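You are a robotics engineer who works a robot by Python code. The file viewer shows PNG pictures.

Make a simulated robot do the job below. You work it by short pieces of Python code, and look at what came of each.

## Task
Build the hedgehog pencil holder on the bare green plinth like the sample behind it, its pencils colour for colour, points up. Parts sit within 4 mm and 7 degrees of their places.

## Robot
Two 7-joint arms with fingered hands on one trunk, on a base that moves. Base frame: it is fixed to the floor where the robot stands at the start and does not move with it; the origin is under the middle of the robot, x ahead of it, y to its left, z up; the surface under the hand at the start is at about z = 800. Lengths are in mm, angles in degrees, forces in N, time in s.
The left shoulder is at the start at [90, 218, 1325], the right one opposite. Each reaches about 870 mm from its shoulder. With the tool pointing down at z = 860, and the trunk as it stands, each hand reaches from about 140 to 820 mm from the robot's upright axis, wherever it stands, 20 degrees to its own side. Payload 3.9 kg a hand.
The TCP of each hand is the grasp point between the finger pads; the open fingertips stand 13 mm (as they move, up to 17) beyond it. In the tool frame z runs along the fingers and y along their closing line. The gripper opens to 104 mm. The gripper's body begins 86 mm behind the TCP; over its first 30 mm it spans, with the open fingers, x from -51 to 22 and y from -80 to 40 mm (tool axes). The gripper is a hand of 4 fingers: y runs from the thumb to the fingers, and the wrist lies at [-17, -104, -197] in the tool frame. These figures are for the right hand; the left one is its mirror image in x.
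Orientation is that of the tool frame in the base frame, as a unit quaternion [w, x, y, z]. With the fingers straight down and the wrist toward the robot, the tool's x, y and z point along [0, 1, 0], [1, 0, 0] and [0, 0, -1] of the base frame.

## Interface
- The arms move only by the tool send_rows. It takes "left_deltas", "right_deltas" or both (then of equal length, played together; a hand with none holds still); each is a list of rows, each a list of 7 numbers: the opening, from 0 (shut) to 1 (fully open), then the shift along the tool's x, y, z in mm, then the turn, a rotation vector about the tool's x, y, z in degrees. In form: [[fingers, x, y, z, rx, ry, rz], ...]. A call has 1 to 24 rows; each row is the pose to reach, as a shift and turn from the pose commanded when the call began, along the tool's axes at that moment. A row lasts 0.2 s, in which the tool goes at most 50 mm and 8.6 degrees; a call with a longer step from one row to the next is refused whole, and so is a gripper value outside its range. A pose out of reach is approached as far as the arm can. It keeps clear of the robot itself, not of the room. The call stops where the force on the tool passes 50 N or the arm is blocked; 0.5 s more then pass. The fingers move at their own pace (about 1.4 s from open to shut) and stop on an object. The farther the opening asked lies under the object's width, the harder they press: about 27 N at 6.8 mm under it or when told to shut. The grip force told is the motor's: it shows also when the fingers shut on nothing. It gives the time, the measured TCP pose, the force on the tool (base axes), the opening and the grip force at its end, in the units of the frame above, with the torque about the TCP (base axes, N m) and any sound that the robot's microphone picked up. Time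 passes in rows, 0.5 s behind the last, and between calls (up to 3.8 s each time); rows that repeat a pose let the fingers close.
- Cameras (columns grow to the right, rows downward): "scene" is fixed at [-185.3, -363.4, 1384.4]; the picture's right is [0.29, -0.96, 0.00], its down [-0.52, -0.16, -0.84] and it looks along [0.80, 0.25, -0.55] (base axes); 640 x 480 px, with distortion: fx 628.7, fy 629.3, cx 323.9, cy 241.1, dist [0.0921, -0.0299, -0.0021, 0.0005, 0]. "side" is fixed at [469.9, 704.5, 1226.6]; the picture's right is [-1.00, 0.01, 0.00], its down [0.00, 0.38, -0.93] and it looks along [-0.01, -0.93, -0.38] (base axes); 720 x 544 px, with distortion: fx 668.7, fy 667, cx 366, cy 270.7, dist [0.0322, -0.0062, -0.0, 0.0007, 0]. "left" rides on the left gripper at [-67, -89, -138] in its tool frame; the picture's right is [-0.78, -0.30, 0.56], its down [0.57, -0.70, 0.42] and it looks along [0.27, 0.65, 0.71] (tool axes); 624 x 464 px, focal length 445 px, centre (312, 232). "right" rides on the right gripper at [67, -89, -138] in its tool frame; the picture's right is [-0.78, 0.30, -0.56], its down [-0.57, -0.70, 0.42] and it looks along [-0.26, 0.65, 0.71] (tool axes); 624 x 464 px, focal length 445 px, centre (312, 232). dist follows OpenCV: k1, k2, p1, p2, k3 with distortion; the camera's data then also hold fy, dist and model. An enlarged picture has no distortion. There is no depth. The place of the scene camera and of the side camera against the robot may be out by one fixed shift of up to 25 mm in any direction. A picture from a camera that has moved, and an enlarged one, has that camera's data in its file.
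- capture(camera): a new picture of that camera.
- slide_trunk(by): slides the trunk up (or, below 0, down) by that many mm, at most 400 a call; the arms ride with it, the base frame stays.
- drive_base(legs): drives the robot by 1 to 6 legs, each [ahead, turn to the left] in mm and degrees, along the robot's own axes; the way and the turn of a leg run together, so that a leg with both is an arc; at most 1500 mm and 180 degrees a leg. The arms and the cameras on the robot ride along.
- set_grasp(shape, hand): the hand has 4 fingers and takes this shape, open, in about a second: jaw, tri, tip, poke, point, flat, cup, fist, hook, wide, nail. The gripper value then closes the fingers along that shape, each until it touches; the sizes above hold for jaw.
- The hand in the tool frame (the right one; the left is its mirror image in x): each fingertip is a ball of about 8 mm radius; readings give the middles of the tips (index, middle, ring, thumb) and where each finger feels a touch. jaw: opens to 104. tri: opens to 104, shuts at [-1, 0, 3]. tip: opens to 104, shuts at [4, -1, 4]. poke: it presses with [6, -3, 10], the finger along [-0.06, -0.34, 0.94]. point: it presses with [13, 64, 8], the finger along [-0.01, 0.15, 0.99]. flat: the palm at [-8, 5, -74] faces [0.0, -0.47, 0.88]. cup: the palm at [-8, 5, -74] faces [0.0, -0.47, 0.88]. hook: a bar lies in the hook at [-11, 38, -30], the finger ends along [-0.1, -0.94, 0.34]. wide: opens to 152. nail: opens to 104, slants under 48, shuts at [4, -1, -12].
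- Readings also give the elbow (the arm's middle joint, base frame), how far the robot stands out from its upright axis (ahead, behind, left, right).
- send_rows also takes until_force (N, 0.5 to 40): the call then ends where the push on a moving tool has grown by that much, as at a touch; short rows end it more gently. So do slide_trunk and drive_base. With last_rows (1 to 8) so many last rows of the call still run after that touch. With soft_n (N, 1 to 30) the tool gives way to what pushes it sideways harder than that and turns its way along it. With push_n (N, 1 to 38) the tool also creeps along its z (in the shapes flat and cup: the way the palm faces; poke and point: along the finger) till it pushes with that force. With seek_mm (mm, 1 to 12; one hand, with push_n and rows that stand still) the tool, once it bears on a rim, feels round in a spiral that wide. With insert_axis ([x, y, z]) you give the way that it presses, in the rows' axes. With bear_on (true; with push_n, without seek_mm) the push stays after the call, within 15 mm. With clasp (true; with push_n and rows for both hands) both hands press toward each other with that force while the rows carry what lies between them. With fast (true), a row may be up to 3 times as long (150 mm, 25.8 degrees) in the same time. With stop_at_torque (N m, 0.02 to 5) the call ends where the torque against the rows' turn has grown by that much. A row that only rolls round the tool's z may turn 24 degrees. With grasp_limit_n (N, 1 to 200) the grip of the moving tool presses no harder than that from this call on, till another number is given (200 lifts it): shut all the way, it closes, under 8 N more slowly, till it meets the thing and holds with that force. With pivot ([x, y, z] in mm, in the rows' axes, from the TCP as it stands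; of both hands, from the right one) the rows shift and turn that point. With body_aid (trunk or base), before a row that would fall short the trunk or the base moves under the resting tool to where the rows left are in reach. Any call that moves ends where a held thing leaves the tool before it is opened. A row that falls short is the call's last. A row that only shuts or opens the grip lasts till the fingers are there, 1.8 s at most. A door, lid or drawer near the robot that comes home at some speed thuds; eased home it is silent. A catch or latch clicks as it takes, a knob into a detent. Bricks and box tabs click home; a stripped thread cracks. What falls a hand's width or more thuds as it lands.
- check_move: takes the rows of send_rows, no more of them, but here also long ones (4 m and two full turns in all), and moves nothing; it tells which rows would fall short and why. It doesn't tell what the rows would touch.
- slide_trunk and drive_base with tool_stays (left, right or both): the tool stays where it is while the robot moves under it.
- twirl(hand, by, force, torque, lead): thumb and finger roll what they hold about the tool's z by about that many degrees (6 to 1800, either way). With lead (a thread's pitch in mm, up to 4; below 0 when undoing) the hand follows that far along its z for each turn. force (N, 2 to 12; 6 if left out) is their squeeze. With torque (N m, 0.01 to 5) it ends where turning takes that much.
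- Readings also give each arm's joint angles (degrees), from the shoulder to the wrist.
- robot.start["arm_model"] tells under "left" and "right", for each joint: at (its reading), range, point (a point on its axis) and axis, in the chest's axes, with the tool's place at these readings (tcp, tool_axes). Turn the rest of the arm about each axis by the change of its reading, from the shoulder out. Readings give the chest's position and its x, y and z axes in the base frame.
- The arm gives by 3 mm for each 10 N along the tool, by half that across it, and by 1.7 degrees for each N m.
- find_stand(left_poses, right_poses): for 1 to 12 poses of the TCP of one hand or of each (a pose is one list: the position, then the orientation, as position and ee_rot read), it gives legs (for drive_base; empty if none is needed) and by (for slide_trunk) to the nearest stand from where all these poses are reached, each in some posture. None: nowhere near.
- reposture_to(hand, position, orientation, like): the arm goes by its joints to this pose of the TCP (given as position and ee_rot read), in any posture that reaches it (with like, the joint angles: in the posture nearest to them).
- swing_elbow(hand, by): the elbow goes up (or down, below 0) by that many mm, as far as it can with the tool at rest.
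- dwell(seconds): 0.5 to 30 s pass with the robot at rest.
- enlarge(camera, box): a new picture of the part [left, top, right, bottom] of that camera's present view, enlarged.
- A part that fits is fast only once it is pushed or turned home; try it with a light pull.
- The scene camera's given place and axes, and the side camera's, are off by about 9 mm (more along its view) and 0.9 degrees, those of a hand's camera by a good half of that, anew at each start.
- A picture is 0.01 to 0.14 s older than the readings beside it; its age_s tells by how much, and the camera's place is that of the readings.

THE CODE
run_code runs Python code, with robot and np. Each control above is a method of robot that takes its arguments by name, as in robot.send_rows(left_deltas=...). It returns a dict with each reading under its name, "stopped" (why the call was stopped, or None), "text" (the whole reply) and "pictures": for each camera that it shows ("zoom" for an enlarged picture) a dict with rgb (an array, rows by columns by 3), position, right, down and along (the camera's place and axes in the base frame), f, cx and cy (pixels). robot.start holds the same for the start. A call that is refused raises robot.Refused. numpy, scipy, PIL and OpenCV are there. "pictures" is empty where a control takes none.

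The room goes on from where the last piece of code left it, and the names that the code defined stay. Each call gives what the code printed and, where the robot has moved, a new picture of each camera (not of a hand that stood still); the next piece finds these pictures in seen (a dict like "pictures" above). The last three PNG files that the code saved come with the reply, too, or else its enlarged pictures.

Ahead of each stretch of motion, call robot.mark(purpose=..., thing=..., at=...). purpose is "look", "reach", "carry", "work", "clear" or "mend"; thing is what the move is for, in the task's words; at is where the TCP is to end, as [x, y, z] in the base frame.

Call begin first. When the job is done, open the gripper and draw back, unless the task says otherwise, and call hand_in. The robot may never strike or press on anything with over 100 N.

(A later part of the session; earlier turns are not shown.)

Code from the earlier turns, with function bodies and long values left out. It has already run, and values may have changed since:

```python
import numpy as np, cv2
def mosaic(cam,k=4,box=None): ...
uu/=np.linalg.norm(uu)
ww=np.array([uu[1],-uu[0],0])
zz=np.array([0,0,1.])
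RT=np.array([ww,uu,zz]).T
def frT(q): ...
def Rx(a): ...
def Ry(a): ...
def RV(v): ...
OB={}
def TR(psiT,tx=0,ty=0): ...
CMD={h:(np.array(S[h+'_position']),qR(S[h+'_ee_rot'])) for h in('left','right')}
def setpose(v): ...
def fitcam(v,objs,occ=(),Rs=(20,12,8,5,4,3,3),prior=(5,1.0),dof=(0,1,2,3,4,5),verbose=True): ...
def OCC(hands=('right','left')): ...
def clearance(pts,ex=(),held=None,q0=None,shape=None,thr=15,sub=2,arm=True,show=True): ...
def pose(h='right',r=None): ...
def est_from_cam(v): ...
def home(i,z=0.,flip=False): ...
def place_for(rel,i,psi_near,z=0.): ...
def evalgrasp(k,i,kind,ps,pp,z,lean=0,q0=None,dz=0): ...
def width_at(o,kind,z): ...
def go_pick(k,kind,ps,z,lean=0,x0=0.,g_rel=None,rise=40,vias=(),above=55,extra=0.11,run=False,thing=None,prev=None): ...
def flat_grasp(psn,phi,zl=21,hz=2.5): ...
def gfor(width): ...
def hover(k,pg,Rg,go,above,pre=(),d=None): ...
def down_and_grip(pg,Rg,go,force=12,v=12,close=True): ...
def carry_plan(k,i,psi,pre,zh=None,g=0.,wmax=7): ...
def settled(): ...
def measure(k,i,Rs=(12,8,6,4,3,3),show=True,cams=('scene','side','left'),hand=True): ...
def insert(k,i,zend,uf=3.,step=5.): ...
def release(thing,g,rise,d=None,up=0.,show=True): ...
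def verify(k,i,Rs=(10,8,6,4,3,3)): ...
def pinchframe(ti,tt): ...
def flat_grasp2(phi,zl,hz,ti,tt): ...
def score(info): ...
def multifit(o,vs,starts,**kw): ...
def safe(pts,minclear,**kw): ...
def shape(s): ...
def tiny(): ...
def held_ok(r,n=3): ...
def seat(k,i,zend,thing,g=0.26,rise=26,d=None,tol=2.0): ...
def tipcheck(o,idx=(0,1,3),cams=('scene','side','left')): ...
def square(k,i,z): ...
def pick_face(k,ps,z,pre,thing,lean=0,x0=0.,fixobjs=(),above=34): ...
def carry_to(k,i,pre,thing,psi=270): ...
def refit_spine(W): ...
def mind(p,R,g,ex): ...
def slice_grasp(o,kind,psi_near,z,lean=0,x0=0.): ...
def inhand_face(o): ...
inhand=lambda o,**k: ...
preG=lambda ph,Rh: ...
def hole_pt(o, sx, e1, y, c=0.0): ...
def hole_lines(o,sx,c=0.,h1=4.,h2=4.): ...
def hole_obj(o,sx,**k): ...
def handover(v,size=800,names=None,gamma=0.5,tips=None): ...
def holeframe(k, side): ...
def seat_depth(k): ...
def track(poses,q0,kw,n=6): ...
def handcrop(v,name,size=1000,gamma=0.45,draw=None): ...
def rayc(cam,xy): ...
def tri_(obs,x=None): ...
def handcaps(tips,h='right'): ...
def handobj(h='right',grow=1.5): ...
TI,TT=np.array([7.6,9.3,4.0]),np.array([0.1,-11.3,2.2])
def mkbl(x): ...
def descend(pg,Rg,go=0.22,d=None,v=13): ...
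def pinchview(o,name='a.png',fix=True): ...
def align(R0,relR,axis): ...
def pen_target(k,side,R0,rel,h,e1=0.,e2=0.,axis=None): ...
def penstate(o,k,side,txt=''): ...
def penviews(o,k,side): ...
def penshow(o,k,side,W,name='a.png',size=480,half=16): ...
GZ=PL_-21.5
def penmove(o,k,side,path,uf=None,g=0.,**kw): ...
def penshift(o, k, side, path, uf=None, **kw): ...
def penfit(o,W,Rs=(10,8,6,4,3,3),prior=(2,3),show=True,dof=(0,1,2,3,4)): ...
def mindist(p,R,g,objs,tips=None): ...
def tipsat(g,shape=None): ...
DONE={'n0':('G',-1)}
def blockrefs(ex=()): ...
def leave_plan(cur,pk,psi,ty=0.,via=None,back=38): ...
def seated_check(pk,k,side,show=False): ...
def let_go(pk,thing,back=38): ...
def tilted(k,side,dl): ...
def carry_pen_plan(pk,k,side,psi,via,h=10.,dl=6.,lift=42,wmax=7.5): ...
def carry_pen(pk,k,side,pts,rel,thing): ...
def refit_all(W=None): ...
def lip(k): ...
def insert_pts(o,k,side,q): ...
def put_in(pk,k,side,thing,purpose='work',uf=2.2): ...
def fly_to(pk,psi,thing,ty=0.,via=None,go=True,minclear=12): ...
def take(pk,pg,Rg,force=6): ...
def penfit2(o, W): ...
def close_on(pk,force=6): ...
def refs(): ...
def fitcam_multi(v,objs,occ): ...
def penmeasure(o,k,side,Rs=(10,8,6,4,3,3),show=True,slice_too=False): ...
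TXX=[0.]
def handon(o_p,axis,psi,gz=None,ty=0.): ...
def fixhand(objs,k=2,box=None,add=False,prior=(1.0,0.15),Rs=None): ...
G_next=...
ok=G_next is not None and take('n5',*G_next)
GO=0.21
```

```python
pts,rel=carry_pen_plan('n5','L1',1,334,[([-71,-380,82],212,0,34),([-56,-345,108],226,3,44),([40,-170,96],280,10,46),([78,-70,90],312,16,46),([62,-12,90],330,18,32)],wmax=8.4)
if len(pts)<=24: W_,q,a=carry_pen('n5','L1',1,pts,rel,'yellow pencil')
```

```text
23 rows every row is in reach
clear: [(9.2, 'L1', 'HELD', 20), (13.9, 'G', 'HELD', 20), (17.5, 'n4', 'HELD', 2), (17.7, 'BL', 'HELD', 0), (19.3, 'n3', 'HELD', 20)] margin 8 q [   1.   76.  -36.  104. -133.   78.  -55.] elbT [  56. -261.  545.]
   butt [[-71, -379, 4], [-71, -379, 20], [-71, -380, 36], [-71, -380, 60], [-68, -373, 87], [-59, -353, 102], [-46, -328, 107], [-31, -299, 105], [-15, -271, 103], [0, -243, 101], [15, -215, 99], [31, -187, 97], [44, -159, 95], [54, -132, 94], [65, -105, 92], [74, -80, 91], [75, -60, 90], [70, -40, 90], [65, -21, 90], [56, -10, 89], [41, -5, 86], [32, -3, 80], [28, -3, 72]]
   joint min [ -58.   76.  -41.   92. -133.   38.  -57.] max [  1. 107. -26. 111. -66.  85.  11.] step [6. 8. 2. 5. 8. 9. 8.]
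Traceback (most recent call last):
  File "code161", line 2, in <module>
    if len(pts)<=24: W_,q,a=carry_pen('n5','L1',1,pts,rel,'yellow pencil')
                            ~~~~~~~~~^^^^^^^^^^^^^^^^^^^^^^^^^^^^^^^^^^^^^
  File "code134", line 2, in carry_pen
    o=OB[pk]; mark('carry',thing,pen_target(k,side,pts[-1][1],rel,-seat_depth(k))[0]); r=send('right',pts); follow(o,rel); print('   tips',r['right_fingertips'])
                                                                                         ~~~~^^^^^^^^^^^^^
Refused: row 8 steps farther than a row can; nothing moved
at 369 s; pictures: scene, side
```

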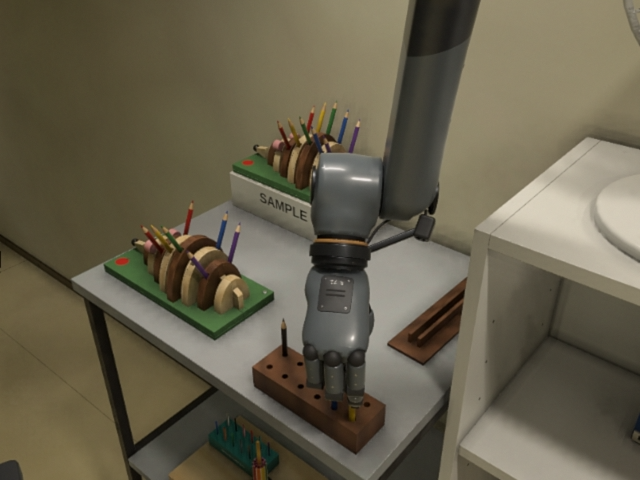

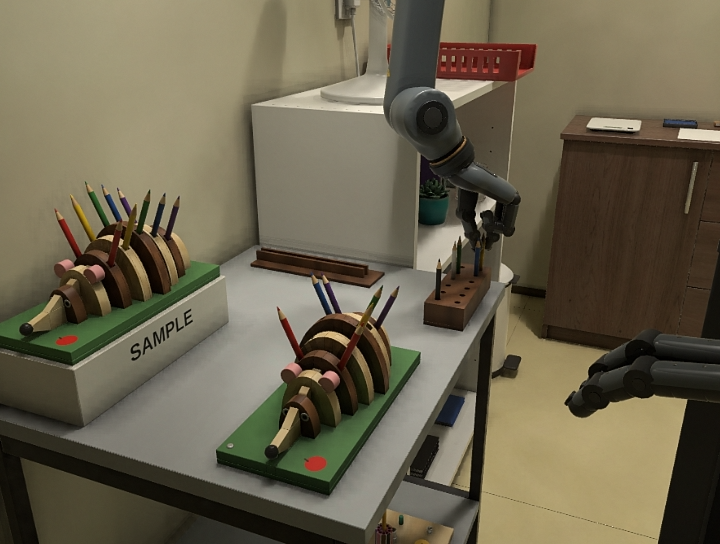

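```python
pts,rel=carry_pen_plan('n5','L1',1,334,[([-71,-380,82],212,0,34),([-56,-345,108],226,3,44),([40,-170,96],280,10,44),([78,-70,90],312,16,44),([62,-12,90],330,18,32)],wmax=8.1)
if len(pts)<=24: W_,q,a=carry_pen('n5','L1',1,pts,rel,'yellow pencil')
```

```text
24 rows every row is in reach
clear: [(9.2, 'L1', 'HELD', 21), (13.9, 'G', 'HELD', 21), (17.3, 'n4', 'HELD', 3), (17.7, 'BL', 'HELD', 0), (19.3, 'n3', 'HELD', 21)] margin 8 q [   1.   76.  -36.  104. -133.   78.  -55.] elbT [  56. -261.  545.]
   butt [[-71, -379, 4], [-71, -379, 20], [-71, -380, 36], [-71, -380, 60], [-68, -373, 87], [-60, -354, 101], [-48, -331, 107], [-34, -305, 105], [-20, -278, 103], [-5, -252, 102], [9, -227, 100], [23, -201, 98], [37, -176, 96], [47, -150, 95], [57, -125, 93], [66, -100, 92], [75, -77, 90], [75, -58, 90], [69, -39, 90], [65, -21, 90], [56, -10, 89], [41, -5, 86], [32, -3, 80], [28, -3, 72]]
   joint min [ -58.   76.  -41.   92. -133.   38.  -57.] max [  1. 107. -26. 111. -66.  85.  11.] step [6. 8. 2. 5. 8. 8. 8.]
t 374.6 stop: None | T [ 48.4  -6.4 137.4] read-cmd [ 0.9 -0.7 -1.1] [-0.   0.3 -0.2] F [-0.1  0.3 -0.8] open 5.7 grip 6.2 q [   5.   78.  -41.  104. -130.   76.  -54.] elb [  62. -254.  553.]
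    right_touch : [[4.7, 1.6, 2.4], None, None, [2.2, -4.4, 2.8]]
   tips [[7.3, 7.5, 3.2], [-11.0, -1.6, -57.3], [-29.5, -3.6, -63.5], [-0.3, -10.4, 2.1]]
cam right inl 939/1319 dp [ 0.01 -0.    0.  ] dR [ 0.  0. -0.]
   tcp fix [0.2 0.8 0.6]
   hole moved [-0.01  0.03  0.03]
   pen ['59/104', '78/93', '41/72', '50/90'] in tool [ 3.4 -0.7  3.8] axis deg [-2.4 -2.1] world [18.5 -0.1]
    butt in hole frame (out, side, up) [0.22 0.65 9.54] tilt [-5.22 -0.07]
at 375 s; pictures: scene, right, side, a.png
```

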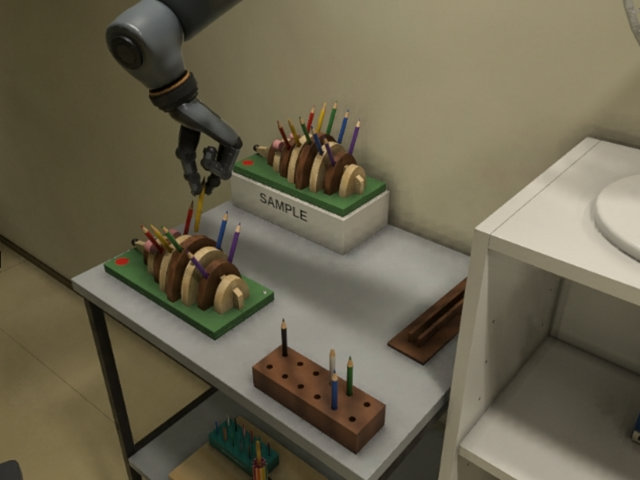

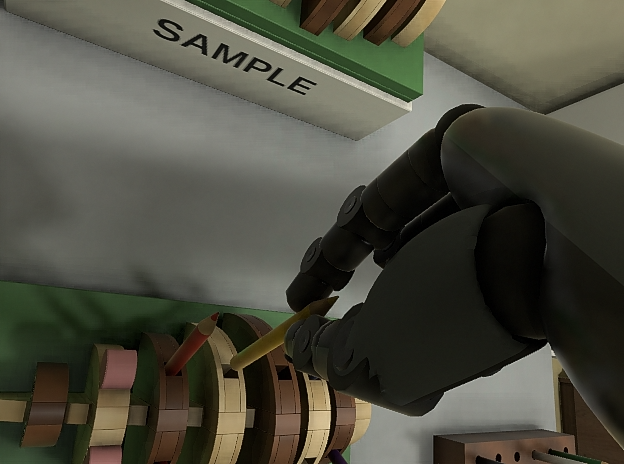

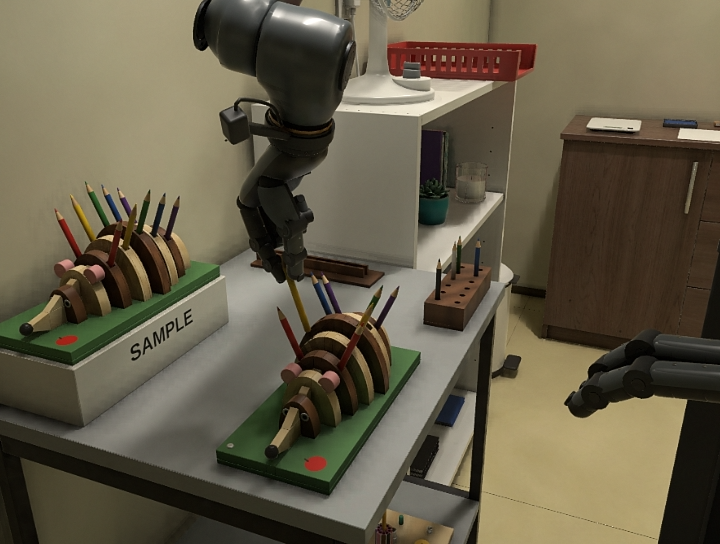

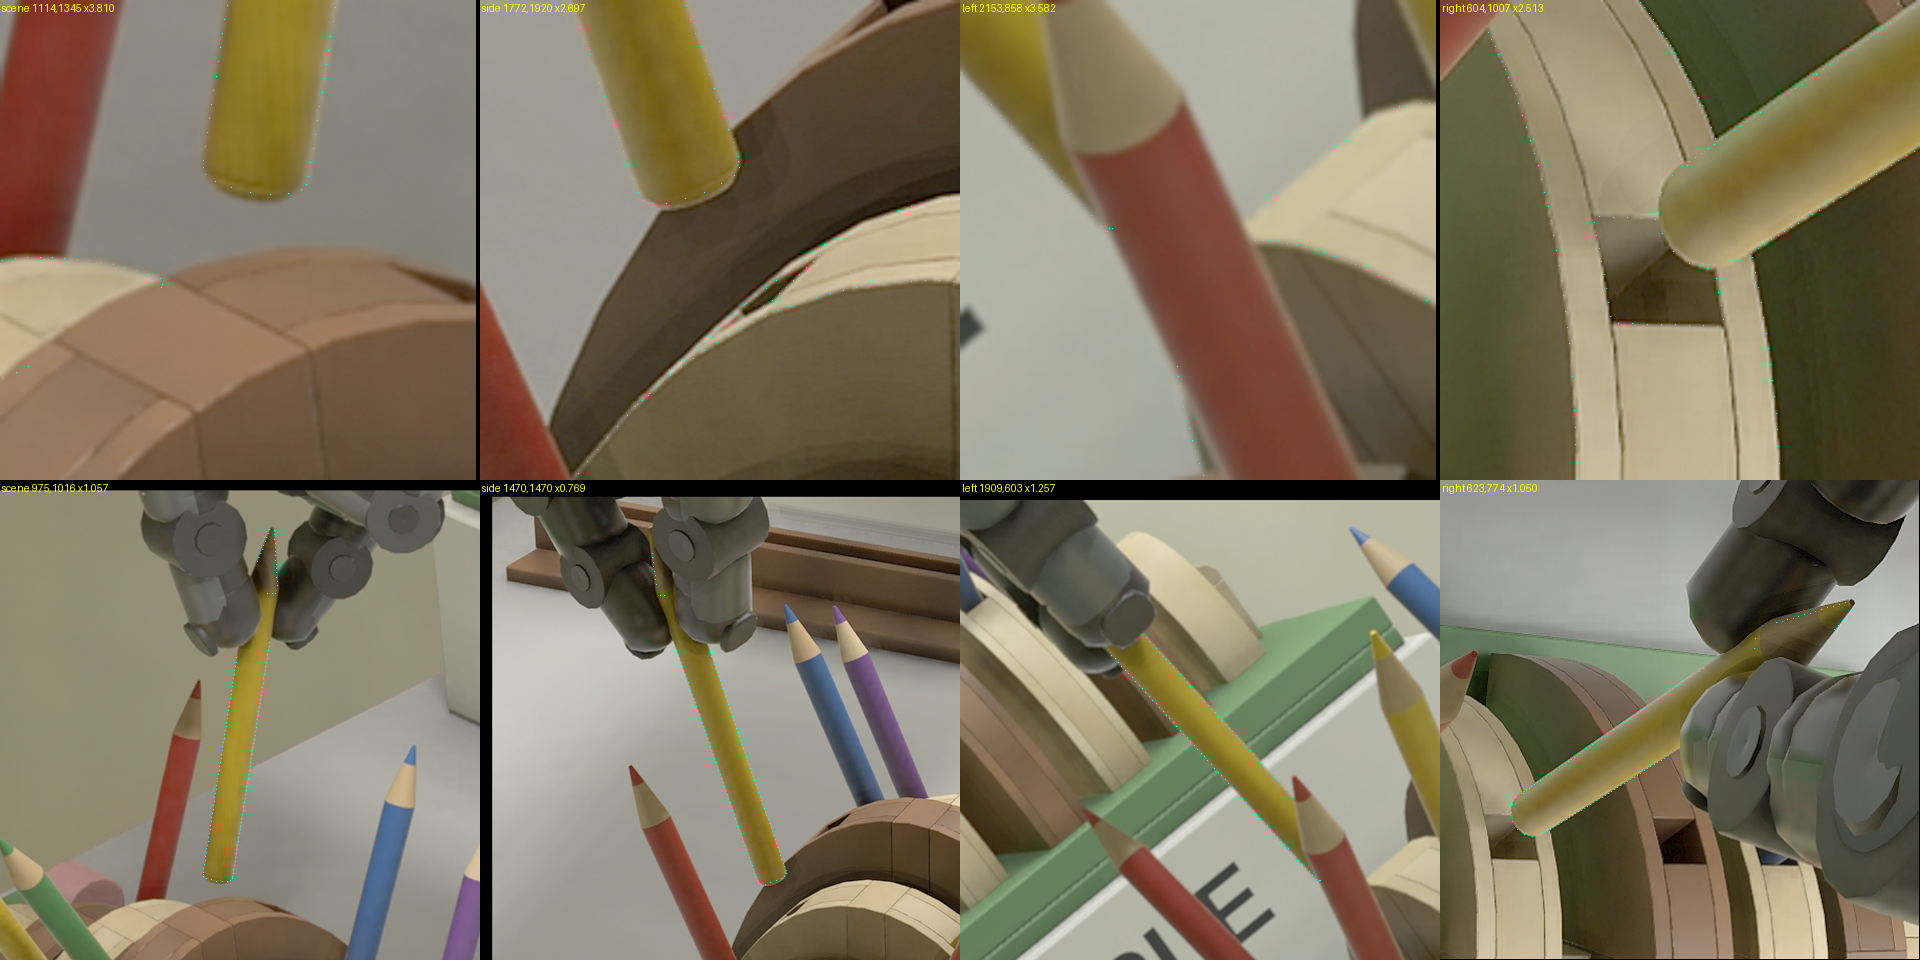

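```python
o=OB['n5']; o.p=o.p+o.R[:,2]*0.6
r,W_,q,a=put_in('n5','L1',1,'yellow pencil')
```

```text
clear: [(6.6, 'n2', 'rhub1', 2)] 
t 378.1 stop: None | T [ 39.5  -6.3 102.7] read-cmd [ 0.1 -1.2 -0. ] [-0.1 -0.4 -0. ] F [-0.6 -0.3  0.7] open 5.7 grip 6.1 q [   5.   73.  -43.   97. -128.   72.  -59.] elb [  56. -250.  534.]
    right_touch : [[5.2, 1.9, 3.3], None, None, [2.4, -4.3, 3.0]]
   expected butt in hole frame (out, side, up) [  0.05  -0.11 -26.16] tilt [-0.03  0.01]
cam right inl 922/1313 dp [-0.04  0.03 -0.01] dR [-0.01 -0.01  0.  ]
   tcp fix [-0.3  0.1 -0.2]
   hole moved [-0.02  0.02  0.01]
   pen ['50/55', '40/49', '18/21', '38/46'] in tool [ 3.5 -0.4  2.8] axis deg [-2.5 -2.5] world [23.4 -0.1]
    butt in hole frame (out, side, up) [  0.1    0.07 -25.98] tilt [ 0.1  -0.13]
at 378 s; pictures: scene, right, side, a.png
```

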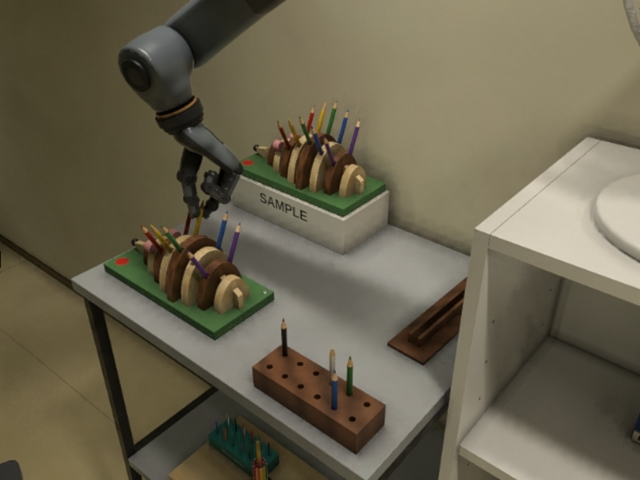

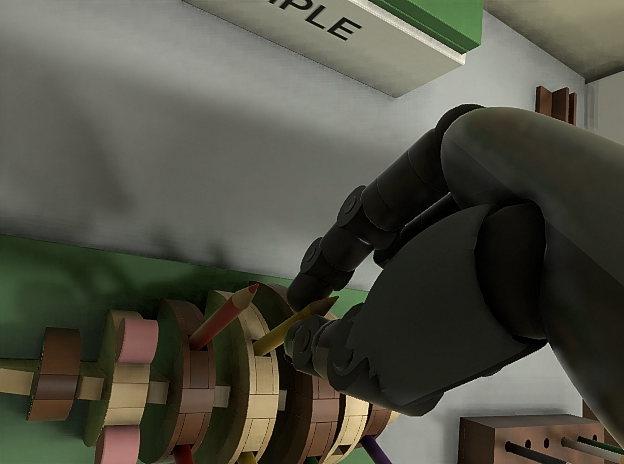

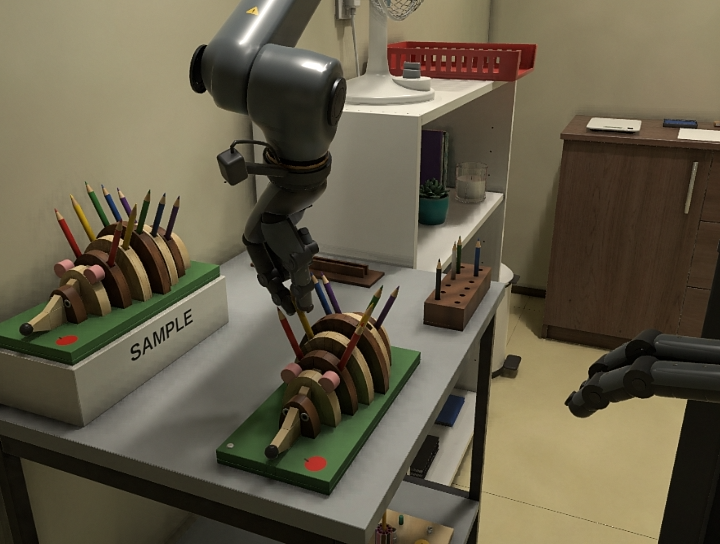

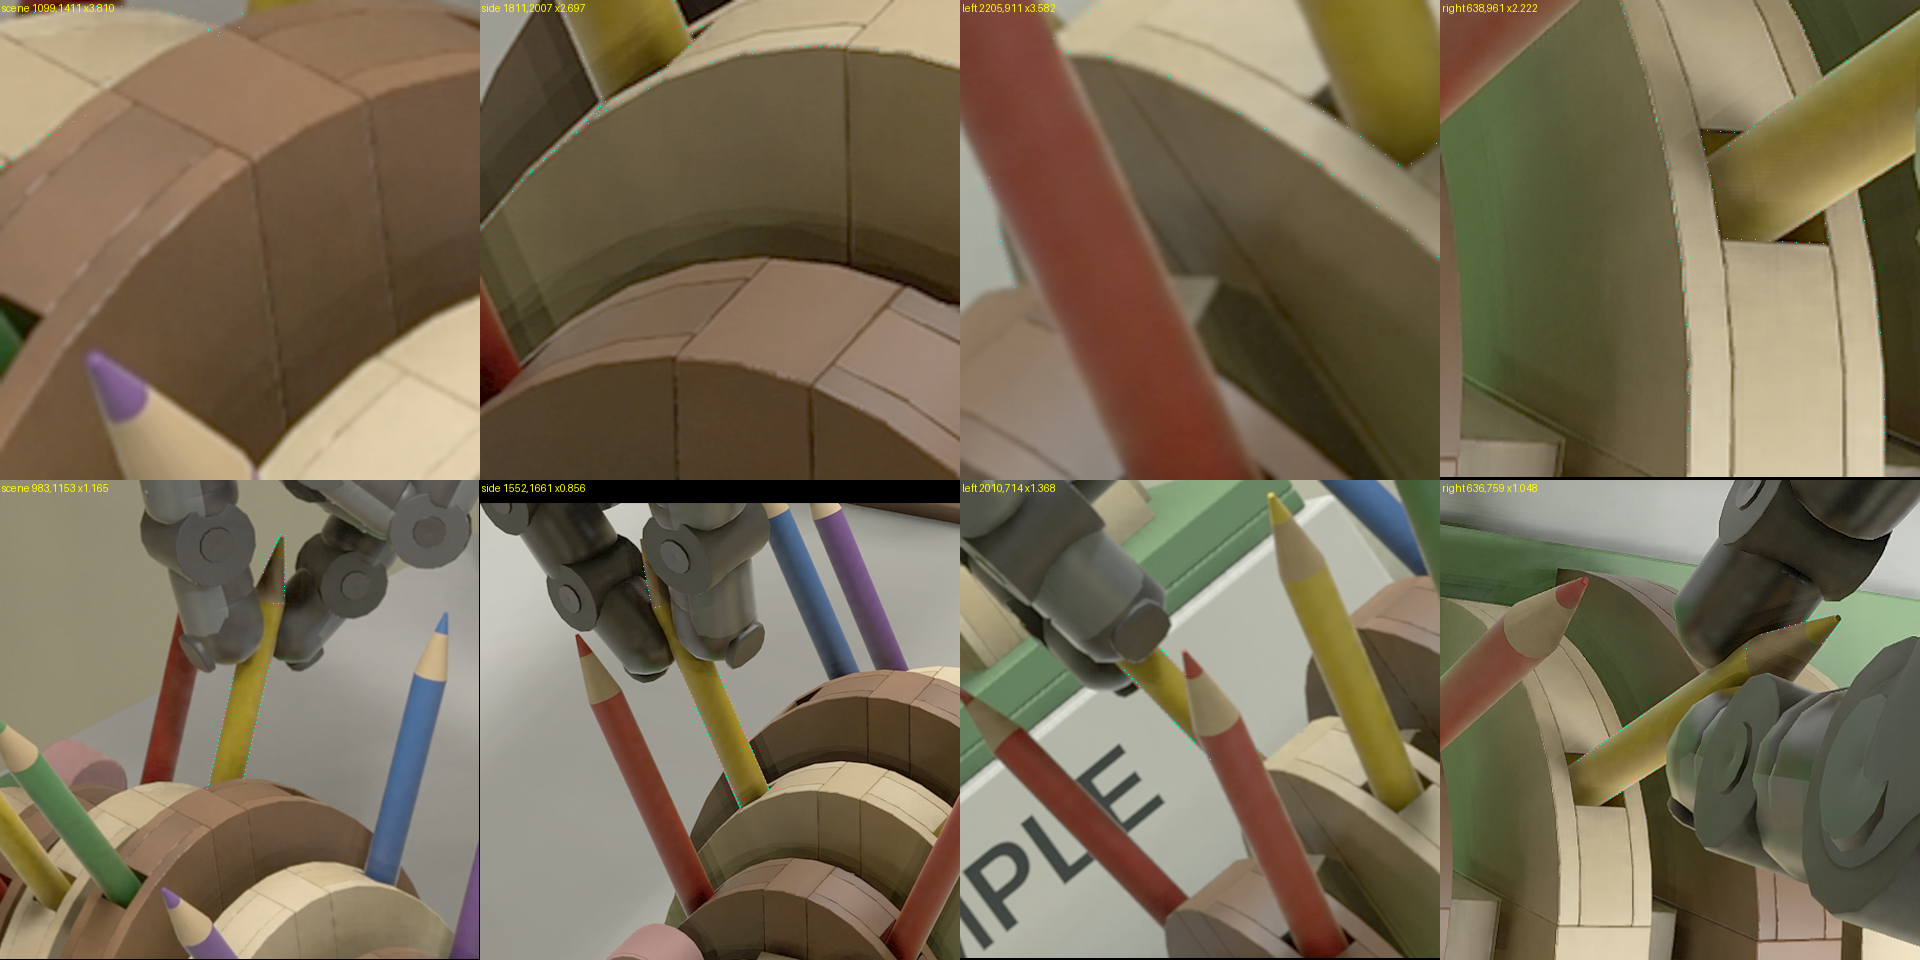

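```python
DONE['n5']=('L1',1); ok=False
if let_go('n5','yellow pencil',back=42):
    G_next=fly_to('f4',211,'green pencil',ty=5,via=lambda p,R,pg,Rg:[(frT([55,-32,160]),TR(316,-12,0),GO,34),(frT([40,-100,160]),TR(288,-4,0),GO)])
    ok=G_next is not None and take('f4',*G_next)
if ok: pts,rel=carry_pen_plan('f4','G',1,332,[([-29,-349,58],216,0,30),([0,-310,82],234,3,44),([48,-170,92],284,10,44),([78,-85,98],314,16,44),([62,-36,101],329,18,32)],wmax=8.1)
```

```text
t 380.3 stop: None | T [ 56.5  -6.3 140.8] read-cmd [ 1.8 -0.9 -1.3] [-0.1 -0.   0. ] F [ 0.1  0.5 -1.2] open 23.5 grip 0.1 q [   4.   79.  -40.  100. -123.   73.  -61.] elb [  61. -255.  563.]
   n5 ['55/85', '75/92', '52/69'] depth wanted 26.0: butt in hole frame (out, side, up) [  0.34   0.06 -26.21] tilt [ 0.18 -0.18]
22 rows every row is in reach
clear: [(17.3, 'f4', 't2', 21), (17.5, 'f3', 't2', 21), (19.2, 'n4', 'i2', 21), (20.1, 'n5', 't2', 0)] margin 7 q [-54.  73. -16.  88. -82.  66.   3.] elbT [ -22. -407.  595.]
t 385.1 stop: None | T [ -46.3 -351.8  101.3] read-cmd [ 0.8 -1.1 -0.5] [-0.  -0.2  0. ] F [-0.   0.1 -0.6] open 23.6 grip 0.1 q [-46.  84. -34.  90. -69.  55.   1.] elb [  18. -372.  613.]
cam right inl 384/463 dp [-0.02 -0.05  0.02] dR [ 0.01 -0.01 -0.01]
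   tcp fix [ 0.04 -0.35  0.72]
   tips [[7.8, 17.0, 4.2], [-10.2, -3.9, -46.1], [-30.2, -7.1, -54.5], [-0.5, -19.7, 2.9]] to go [ -0.3   0.7 -40.5]
clear: [(6.8, 'f4', 'i2', 1), (7.7, 'f3', 't2', 1), (7.7, 'n4', 'm0', 1)] 
t 387.1 stop: None | T [ -46.6 -351.5   61.4] read-cmd [-0.3 -0.6 -0.8] [-0.4  0.3 -0.1] F [ 0.3  0.2 -0.2] open 23.6 grip 0.1 q [-38.  76. -39.  81. -73.  58.   0.] elb [   1. -371.  570.]
cam right inl 289/350 dp [ 0. -0. -0.] dR [-0.  0. -0.]
   tcp fix [-0.79 -0.4   0.17]
   pencil in tool [ 3.9 -2.   3.1]
t 388.8 stop: None | T [ -47.4 -351.9   61.6] read-cmd [ 0.8 -0.2 -0.6] [ 0.  -0.   0.1] F [0.  0.1 0.1] open 5.6 grip 5.2 q [-38.  76. -39.  81. -73.  58.   0.] elb [   4. -376.  570.]
    right_touch : [[5.4, 3.5, 3.8], None, None, [2.4, -2.7, 3.2]]
   tips [[7.8, 9.1, 4.5], [-10.8, -3.3, -50.2], [-29.7, -6.7, -57.6], [-1.4, -8.6, 1.6]]
cam right inl 236/267 dp [-0.01  0.09  0.03] dR [-0.02 -0.01  0.02]
   tcp fix [ 0.28  0.16 -0.55]
   pen ['11/22', '43/62', '34/56'] in tool [3.9 0.6 2.9] axis deg [ 2.1 -8.5] world [-1.4 -1.7]
23 rows every row is in reach
clear: [(9.6, 'G', 'HELD', 20), (16.0, 'n2', 'HELD', 18), (16.9, 'f3', 'HELD', 2), (17.2, 'BL', 'HELD', 0), (17.7, 'n5', 'HELD', 19)] margin 21 q [   6.   78.  -43.  107. -134.   86.  -53.] elbT [  62. -249.  556.]
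   butt [[-44, -353, 4], [-44, -353, 20], [-43, -353, 36], [-31, -349, 54], [-20, -337, 65], [-8, -320, 76], [3, -301, 83], [11, -279, 84], [18, -256, 86], [26, -234, 87], [33, -212, 89], [41, -191, 90], [48, -169, 92], [56, -147, 94], [64, -124, 95], [72, -102, 97], [77, -83, 98], [71, -64, 99], [65, -46, 100], [57, -35, 100], [42, -30, 97], [33, -27, 92], [29, -27, 83]]
   joint min [ -45.   78.  -43.   84. -134.   56.  -55.] max [  6.  93. -34. 108. -69.  91.   1.] step [5. 4. 2. 3. 6. 4. 7.]
at 389 s; pictures: scene, right, side, b.png, c.png, a.png
```

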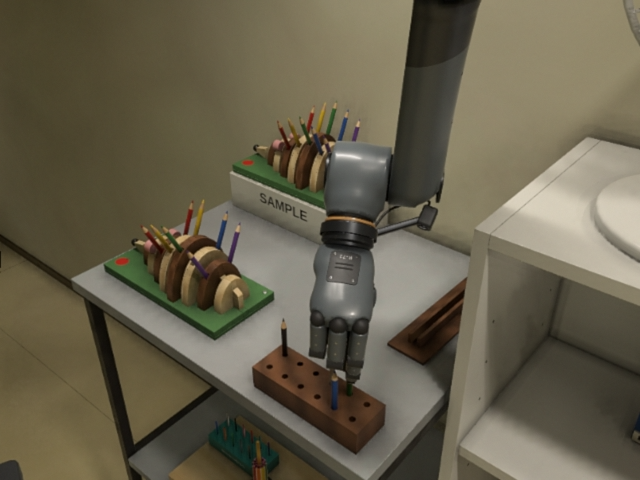

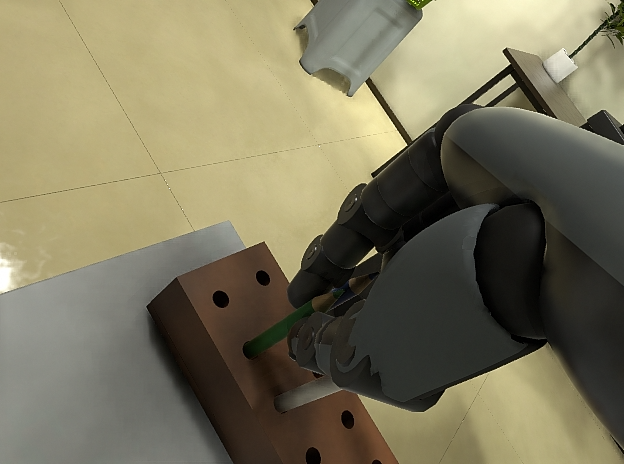

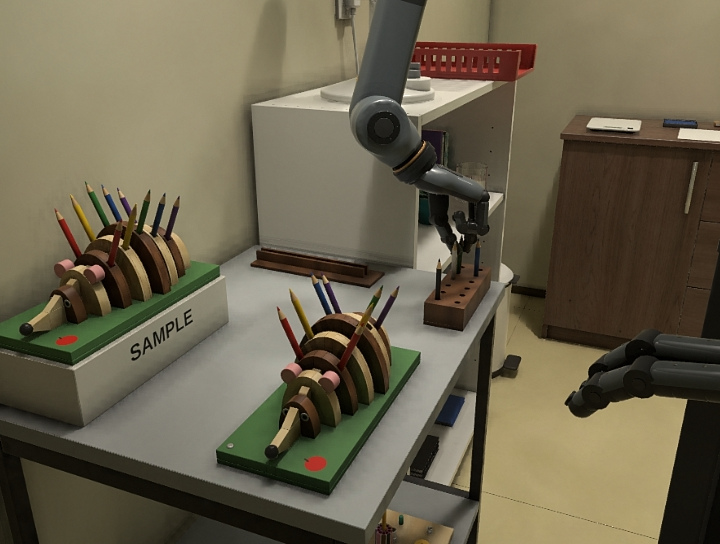

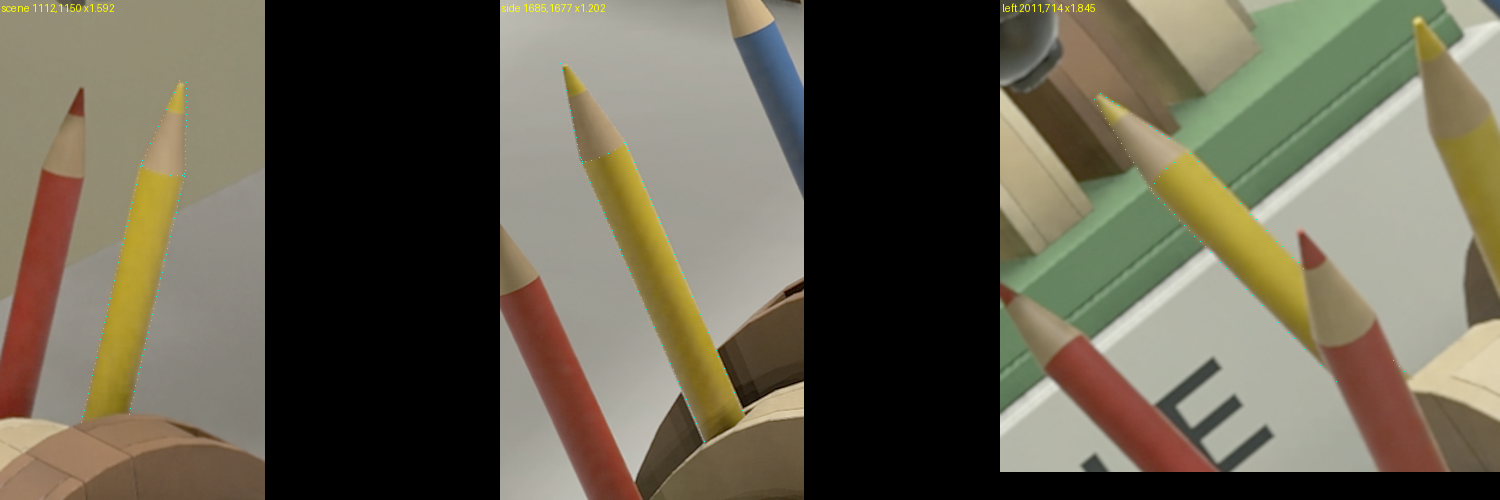

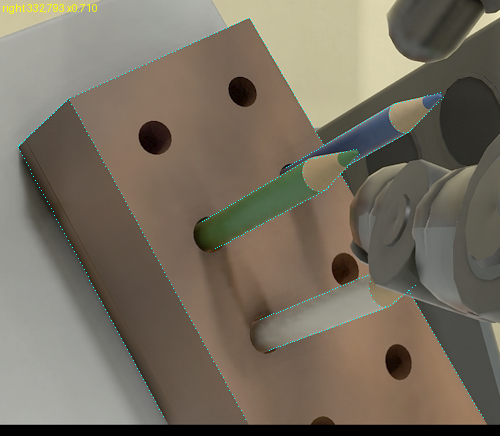

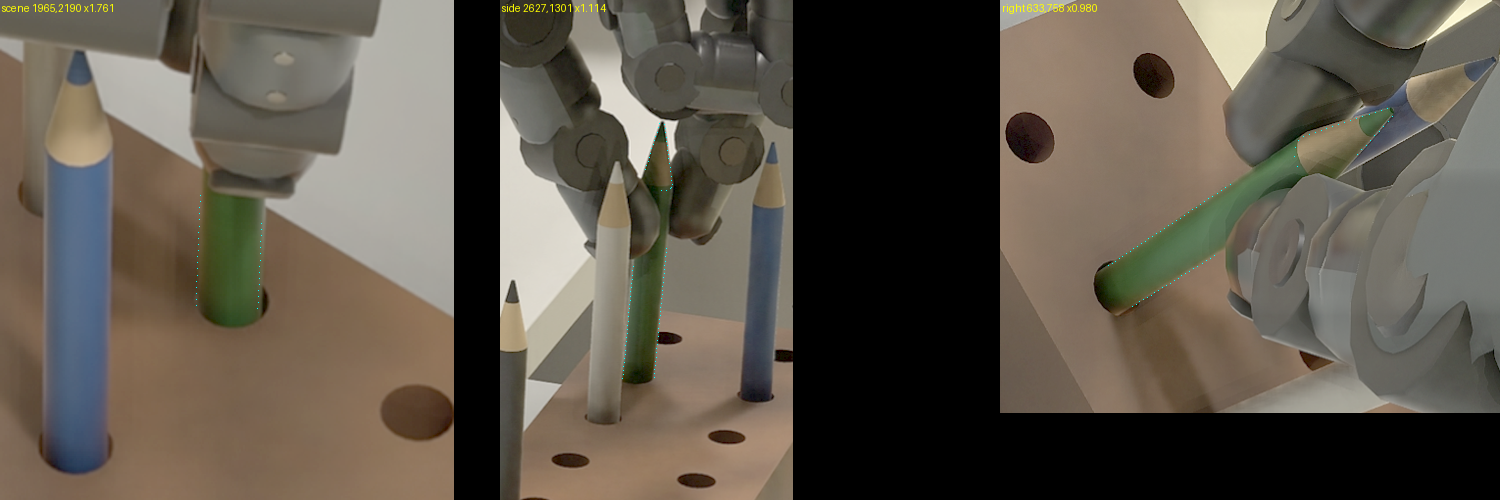

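```python
W_,q,a=carry_pen('f4','G',1,pts,rel,'green pencil')
```

```text
t 393.8 stop: None | T [ 47.5 -29.9 149.5] read-cmd [-0.7  0.2  0.4] [ 0.2  0.1 -0.1] F [0.3 0.3 0.5] open 3.9 grip 5.9 q [   8.   78.  -44.  107. -133.   85.  -52.] elb [  63. -250.  558.]
    right_touch : [[4.7, 3.3, 3.8], None, None, [3.0, -3.1, 2.5]]
   tips [[7.8, 9.1, 4.5], [-11.2, -3.4, -57.1], [-29.8, -4.5, -64.0], [0.2, -8.8, 2.8]]
cam right inl 912/1211 dp [0. 0. 0.] dR [0. 0. 0.]
   tcp fix [-1.2  1.5  1.6]
   hole moved [-0.08 -0.12  0.09]
   pen ['91/104', '77/98', '69/92', '22/97'] in tool [4.5 0.4 3.3] axis deg [ 4.  -5.7] world [14.8 -0.5]
    butt in hole frame (out, side, up) [ 2.84  2.95 10.97] tilt [-9.02 -0.63]
at 394 s; pictures: scene, right, side, a.png
```

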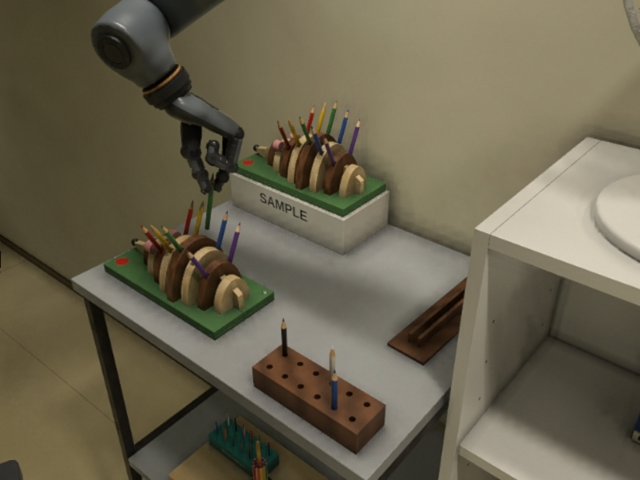

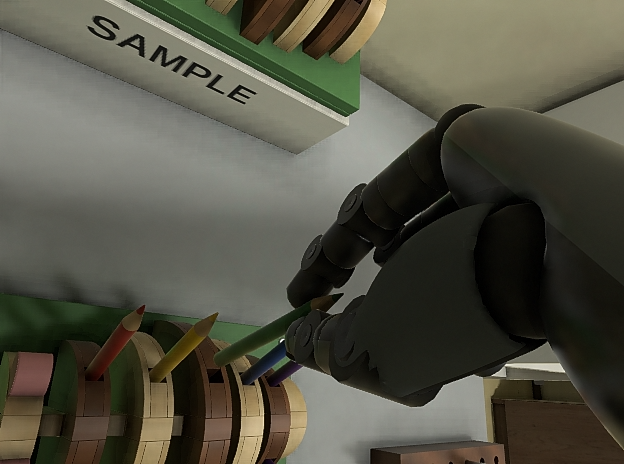

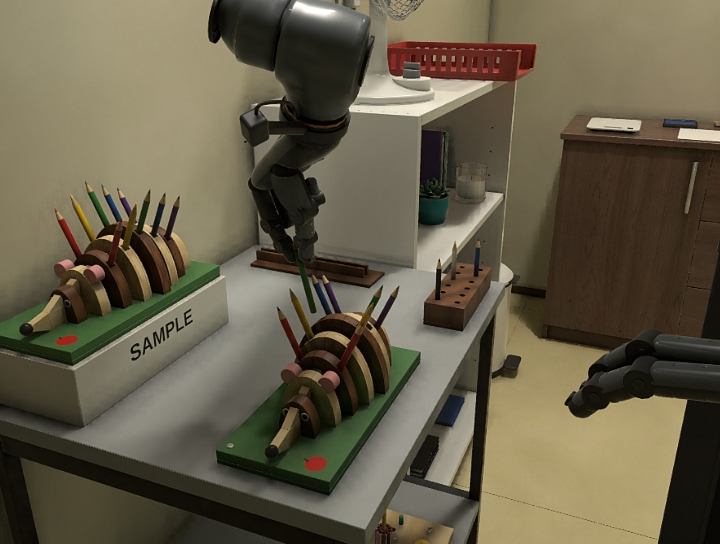

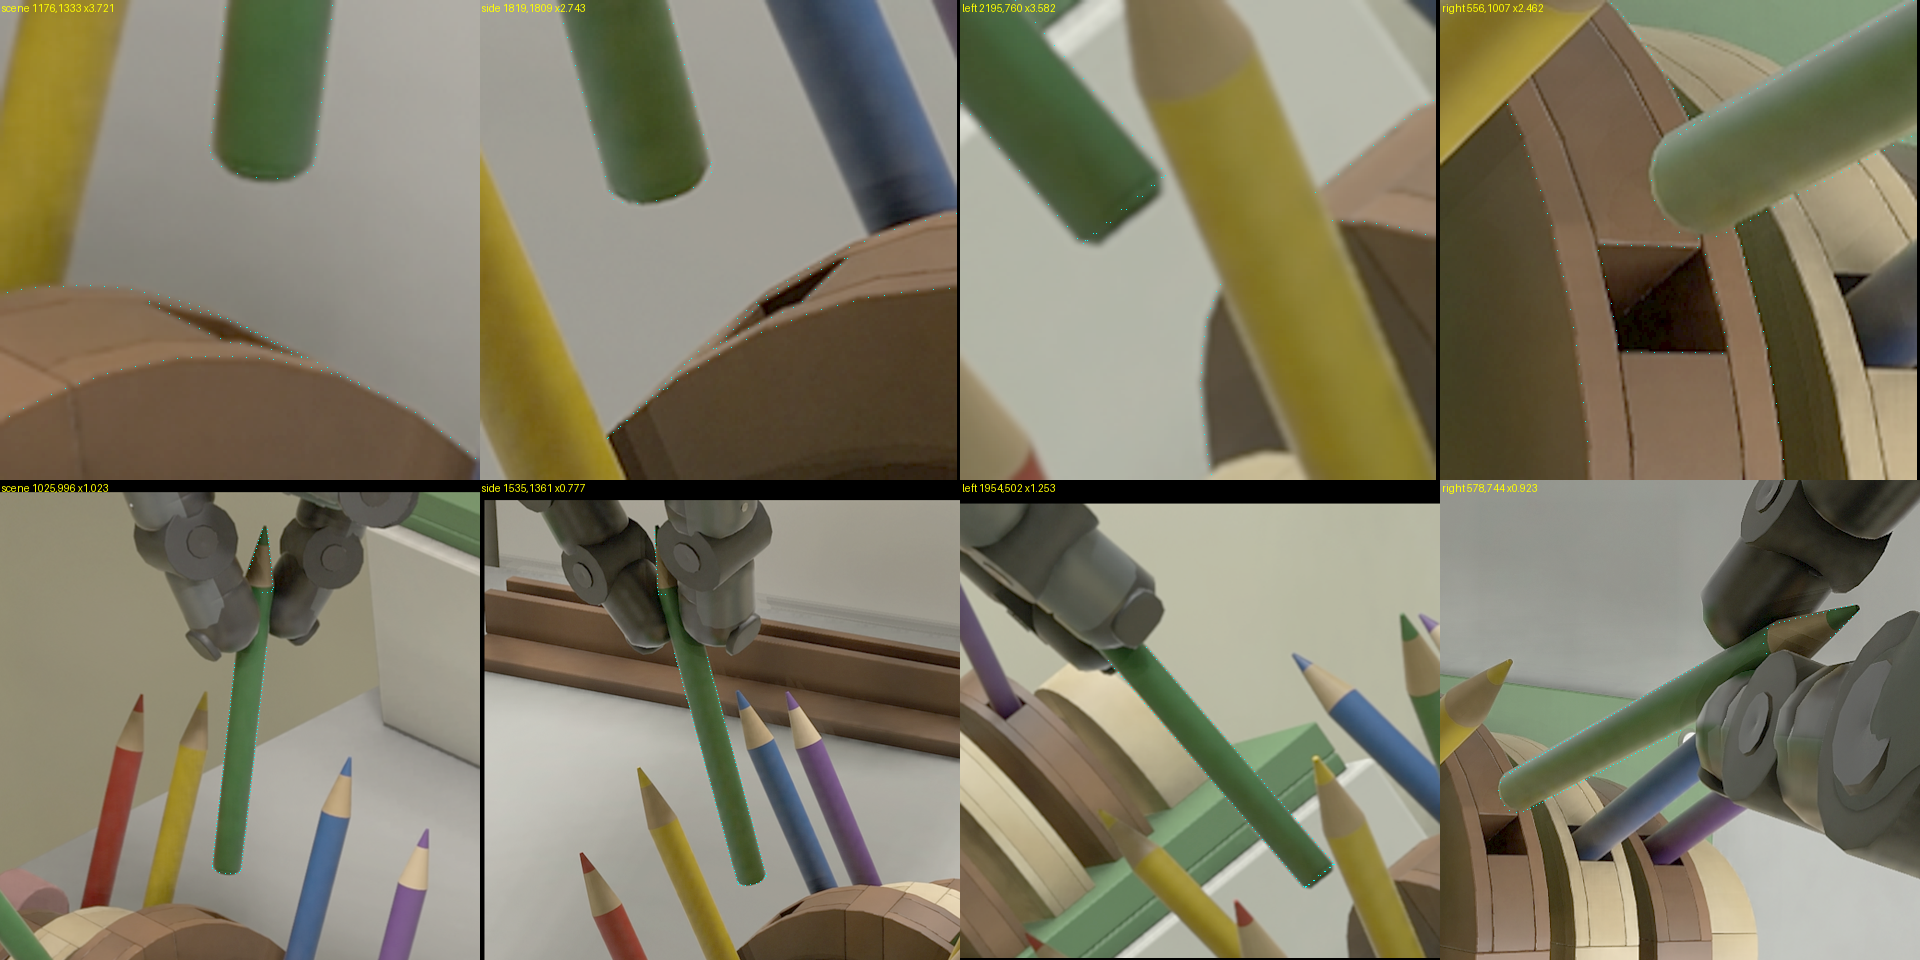

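```python
o=OB['f4']; o.p=o.p+o.R[:,2]*0.9
r,W_,q,a=put_in('f4','G',1,'green pencil')
```

```text
clear: [] 
t 395.9 stop: stopped in row 8 (right hand): the force on the tool changed by as much as was asked; the commanded pose now lies on the row's line, as far along as the tool got | T [ 40.1 -31.7 142.1] read-cmd [ 2.4 -2.2 27.9] [ 0.6 -9.2 -0.3] F [-0.1 -0.7  0.8] open 3.9 grip 5.8 q [   7.   77.  -45.  107. -134.   85.  -51.] elb [  64. -245.  552.]
    right_touch : [[5.2, 4.2, 3.0], None, None, [2.6, -3.7, 2.7]]
    stopped in row 8 (right hand) : the force on the tool changed by as much as was asked; the commanded pose now lies on the row's line, as far along as the tool got
   expected butt in hole frame (out, side, up) [ 0.8  -0.34  1.06] tilt [-9.21 -0.55]
cam right inl 941/1214 dp [-0.   -0.01  0.01] dR [0. 0. 0.]
   tcp fix [-0.6 -0.2 -0.7]
   hole moved [-0.   -0.02 -0.03]
   pen ['97/102', '76/94', '54/61', '36/90'] in tool [4.3 0.5 2.3] axis deg [ 4.7 -5. ] world [13.8 -0.8]
    butt in hole frame (out, side, up) [ 1.42 -0.18  0.53] tilt [-10.01  -0.93]
at 396 s; pictures: scene, right, side, a.png
```

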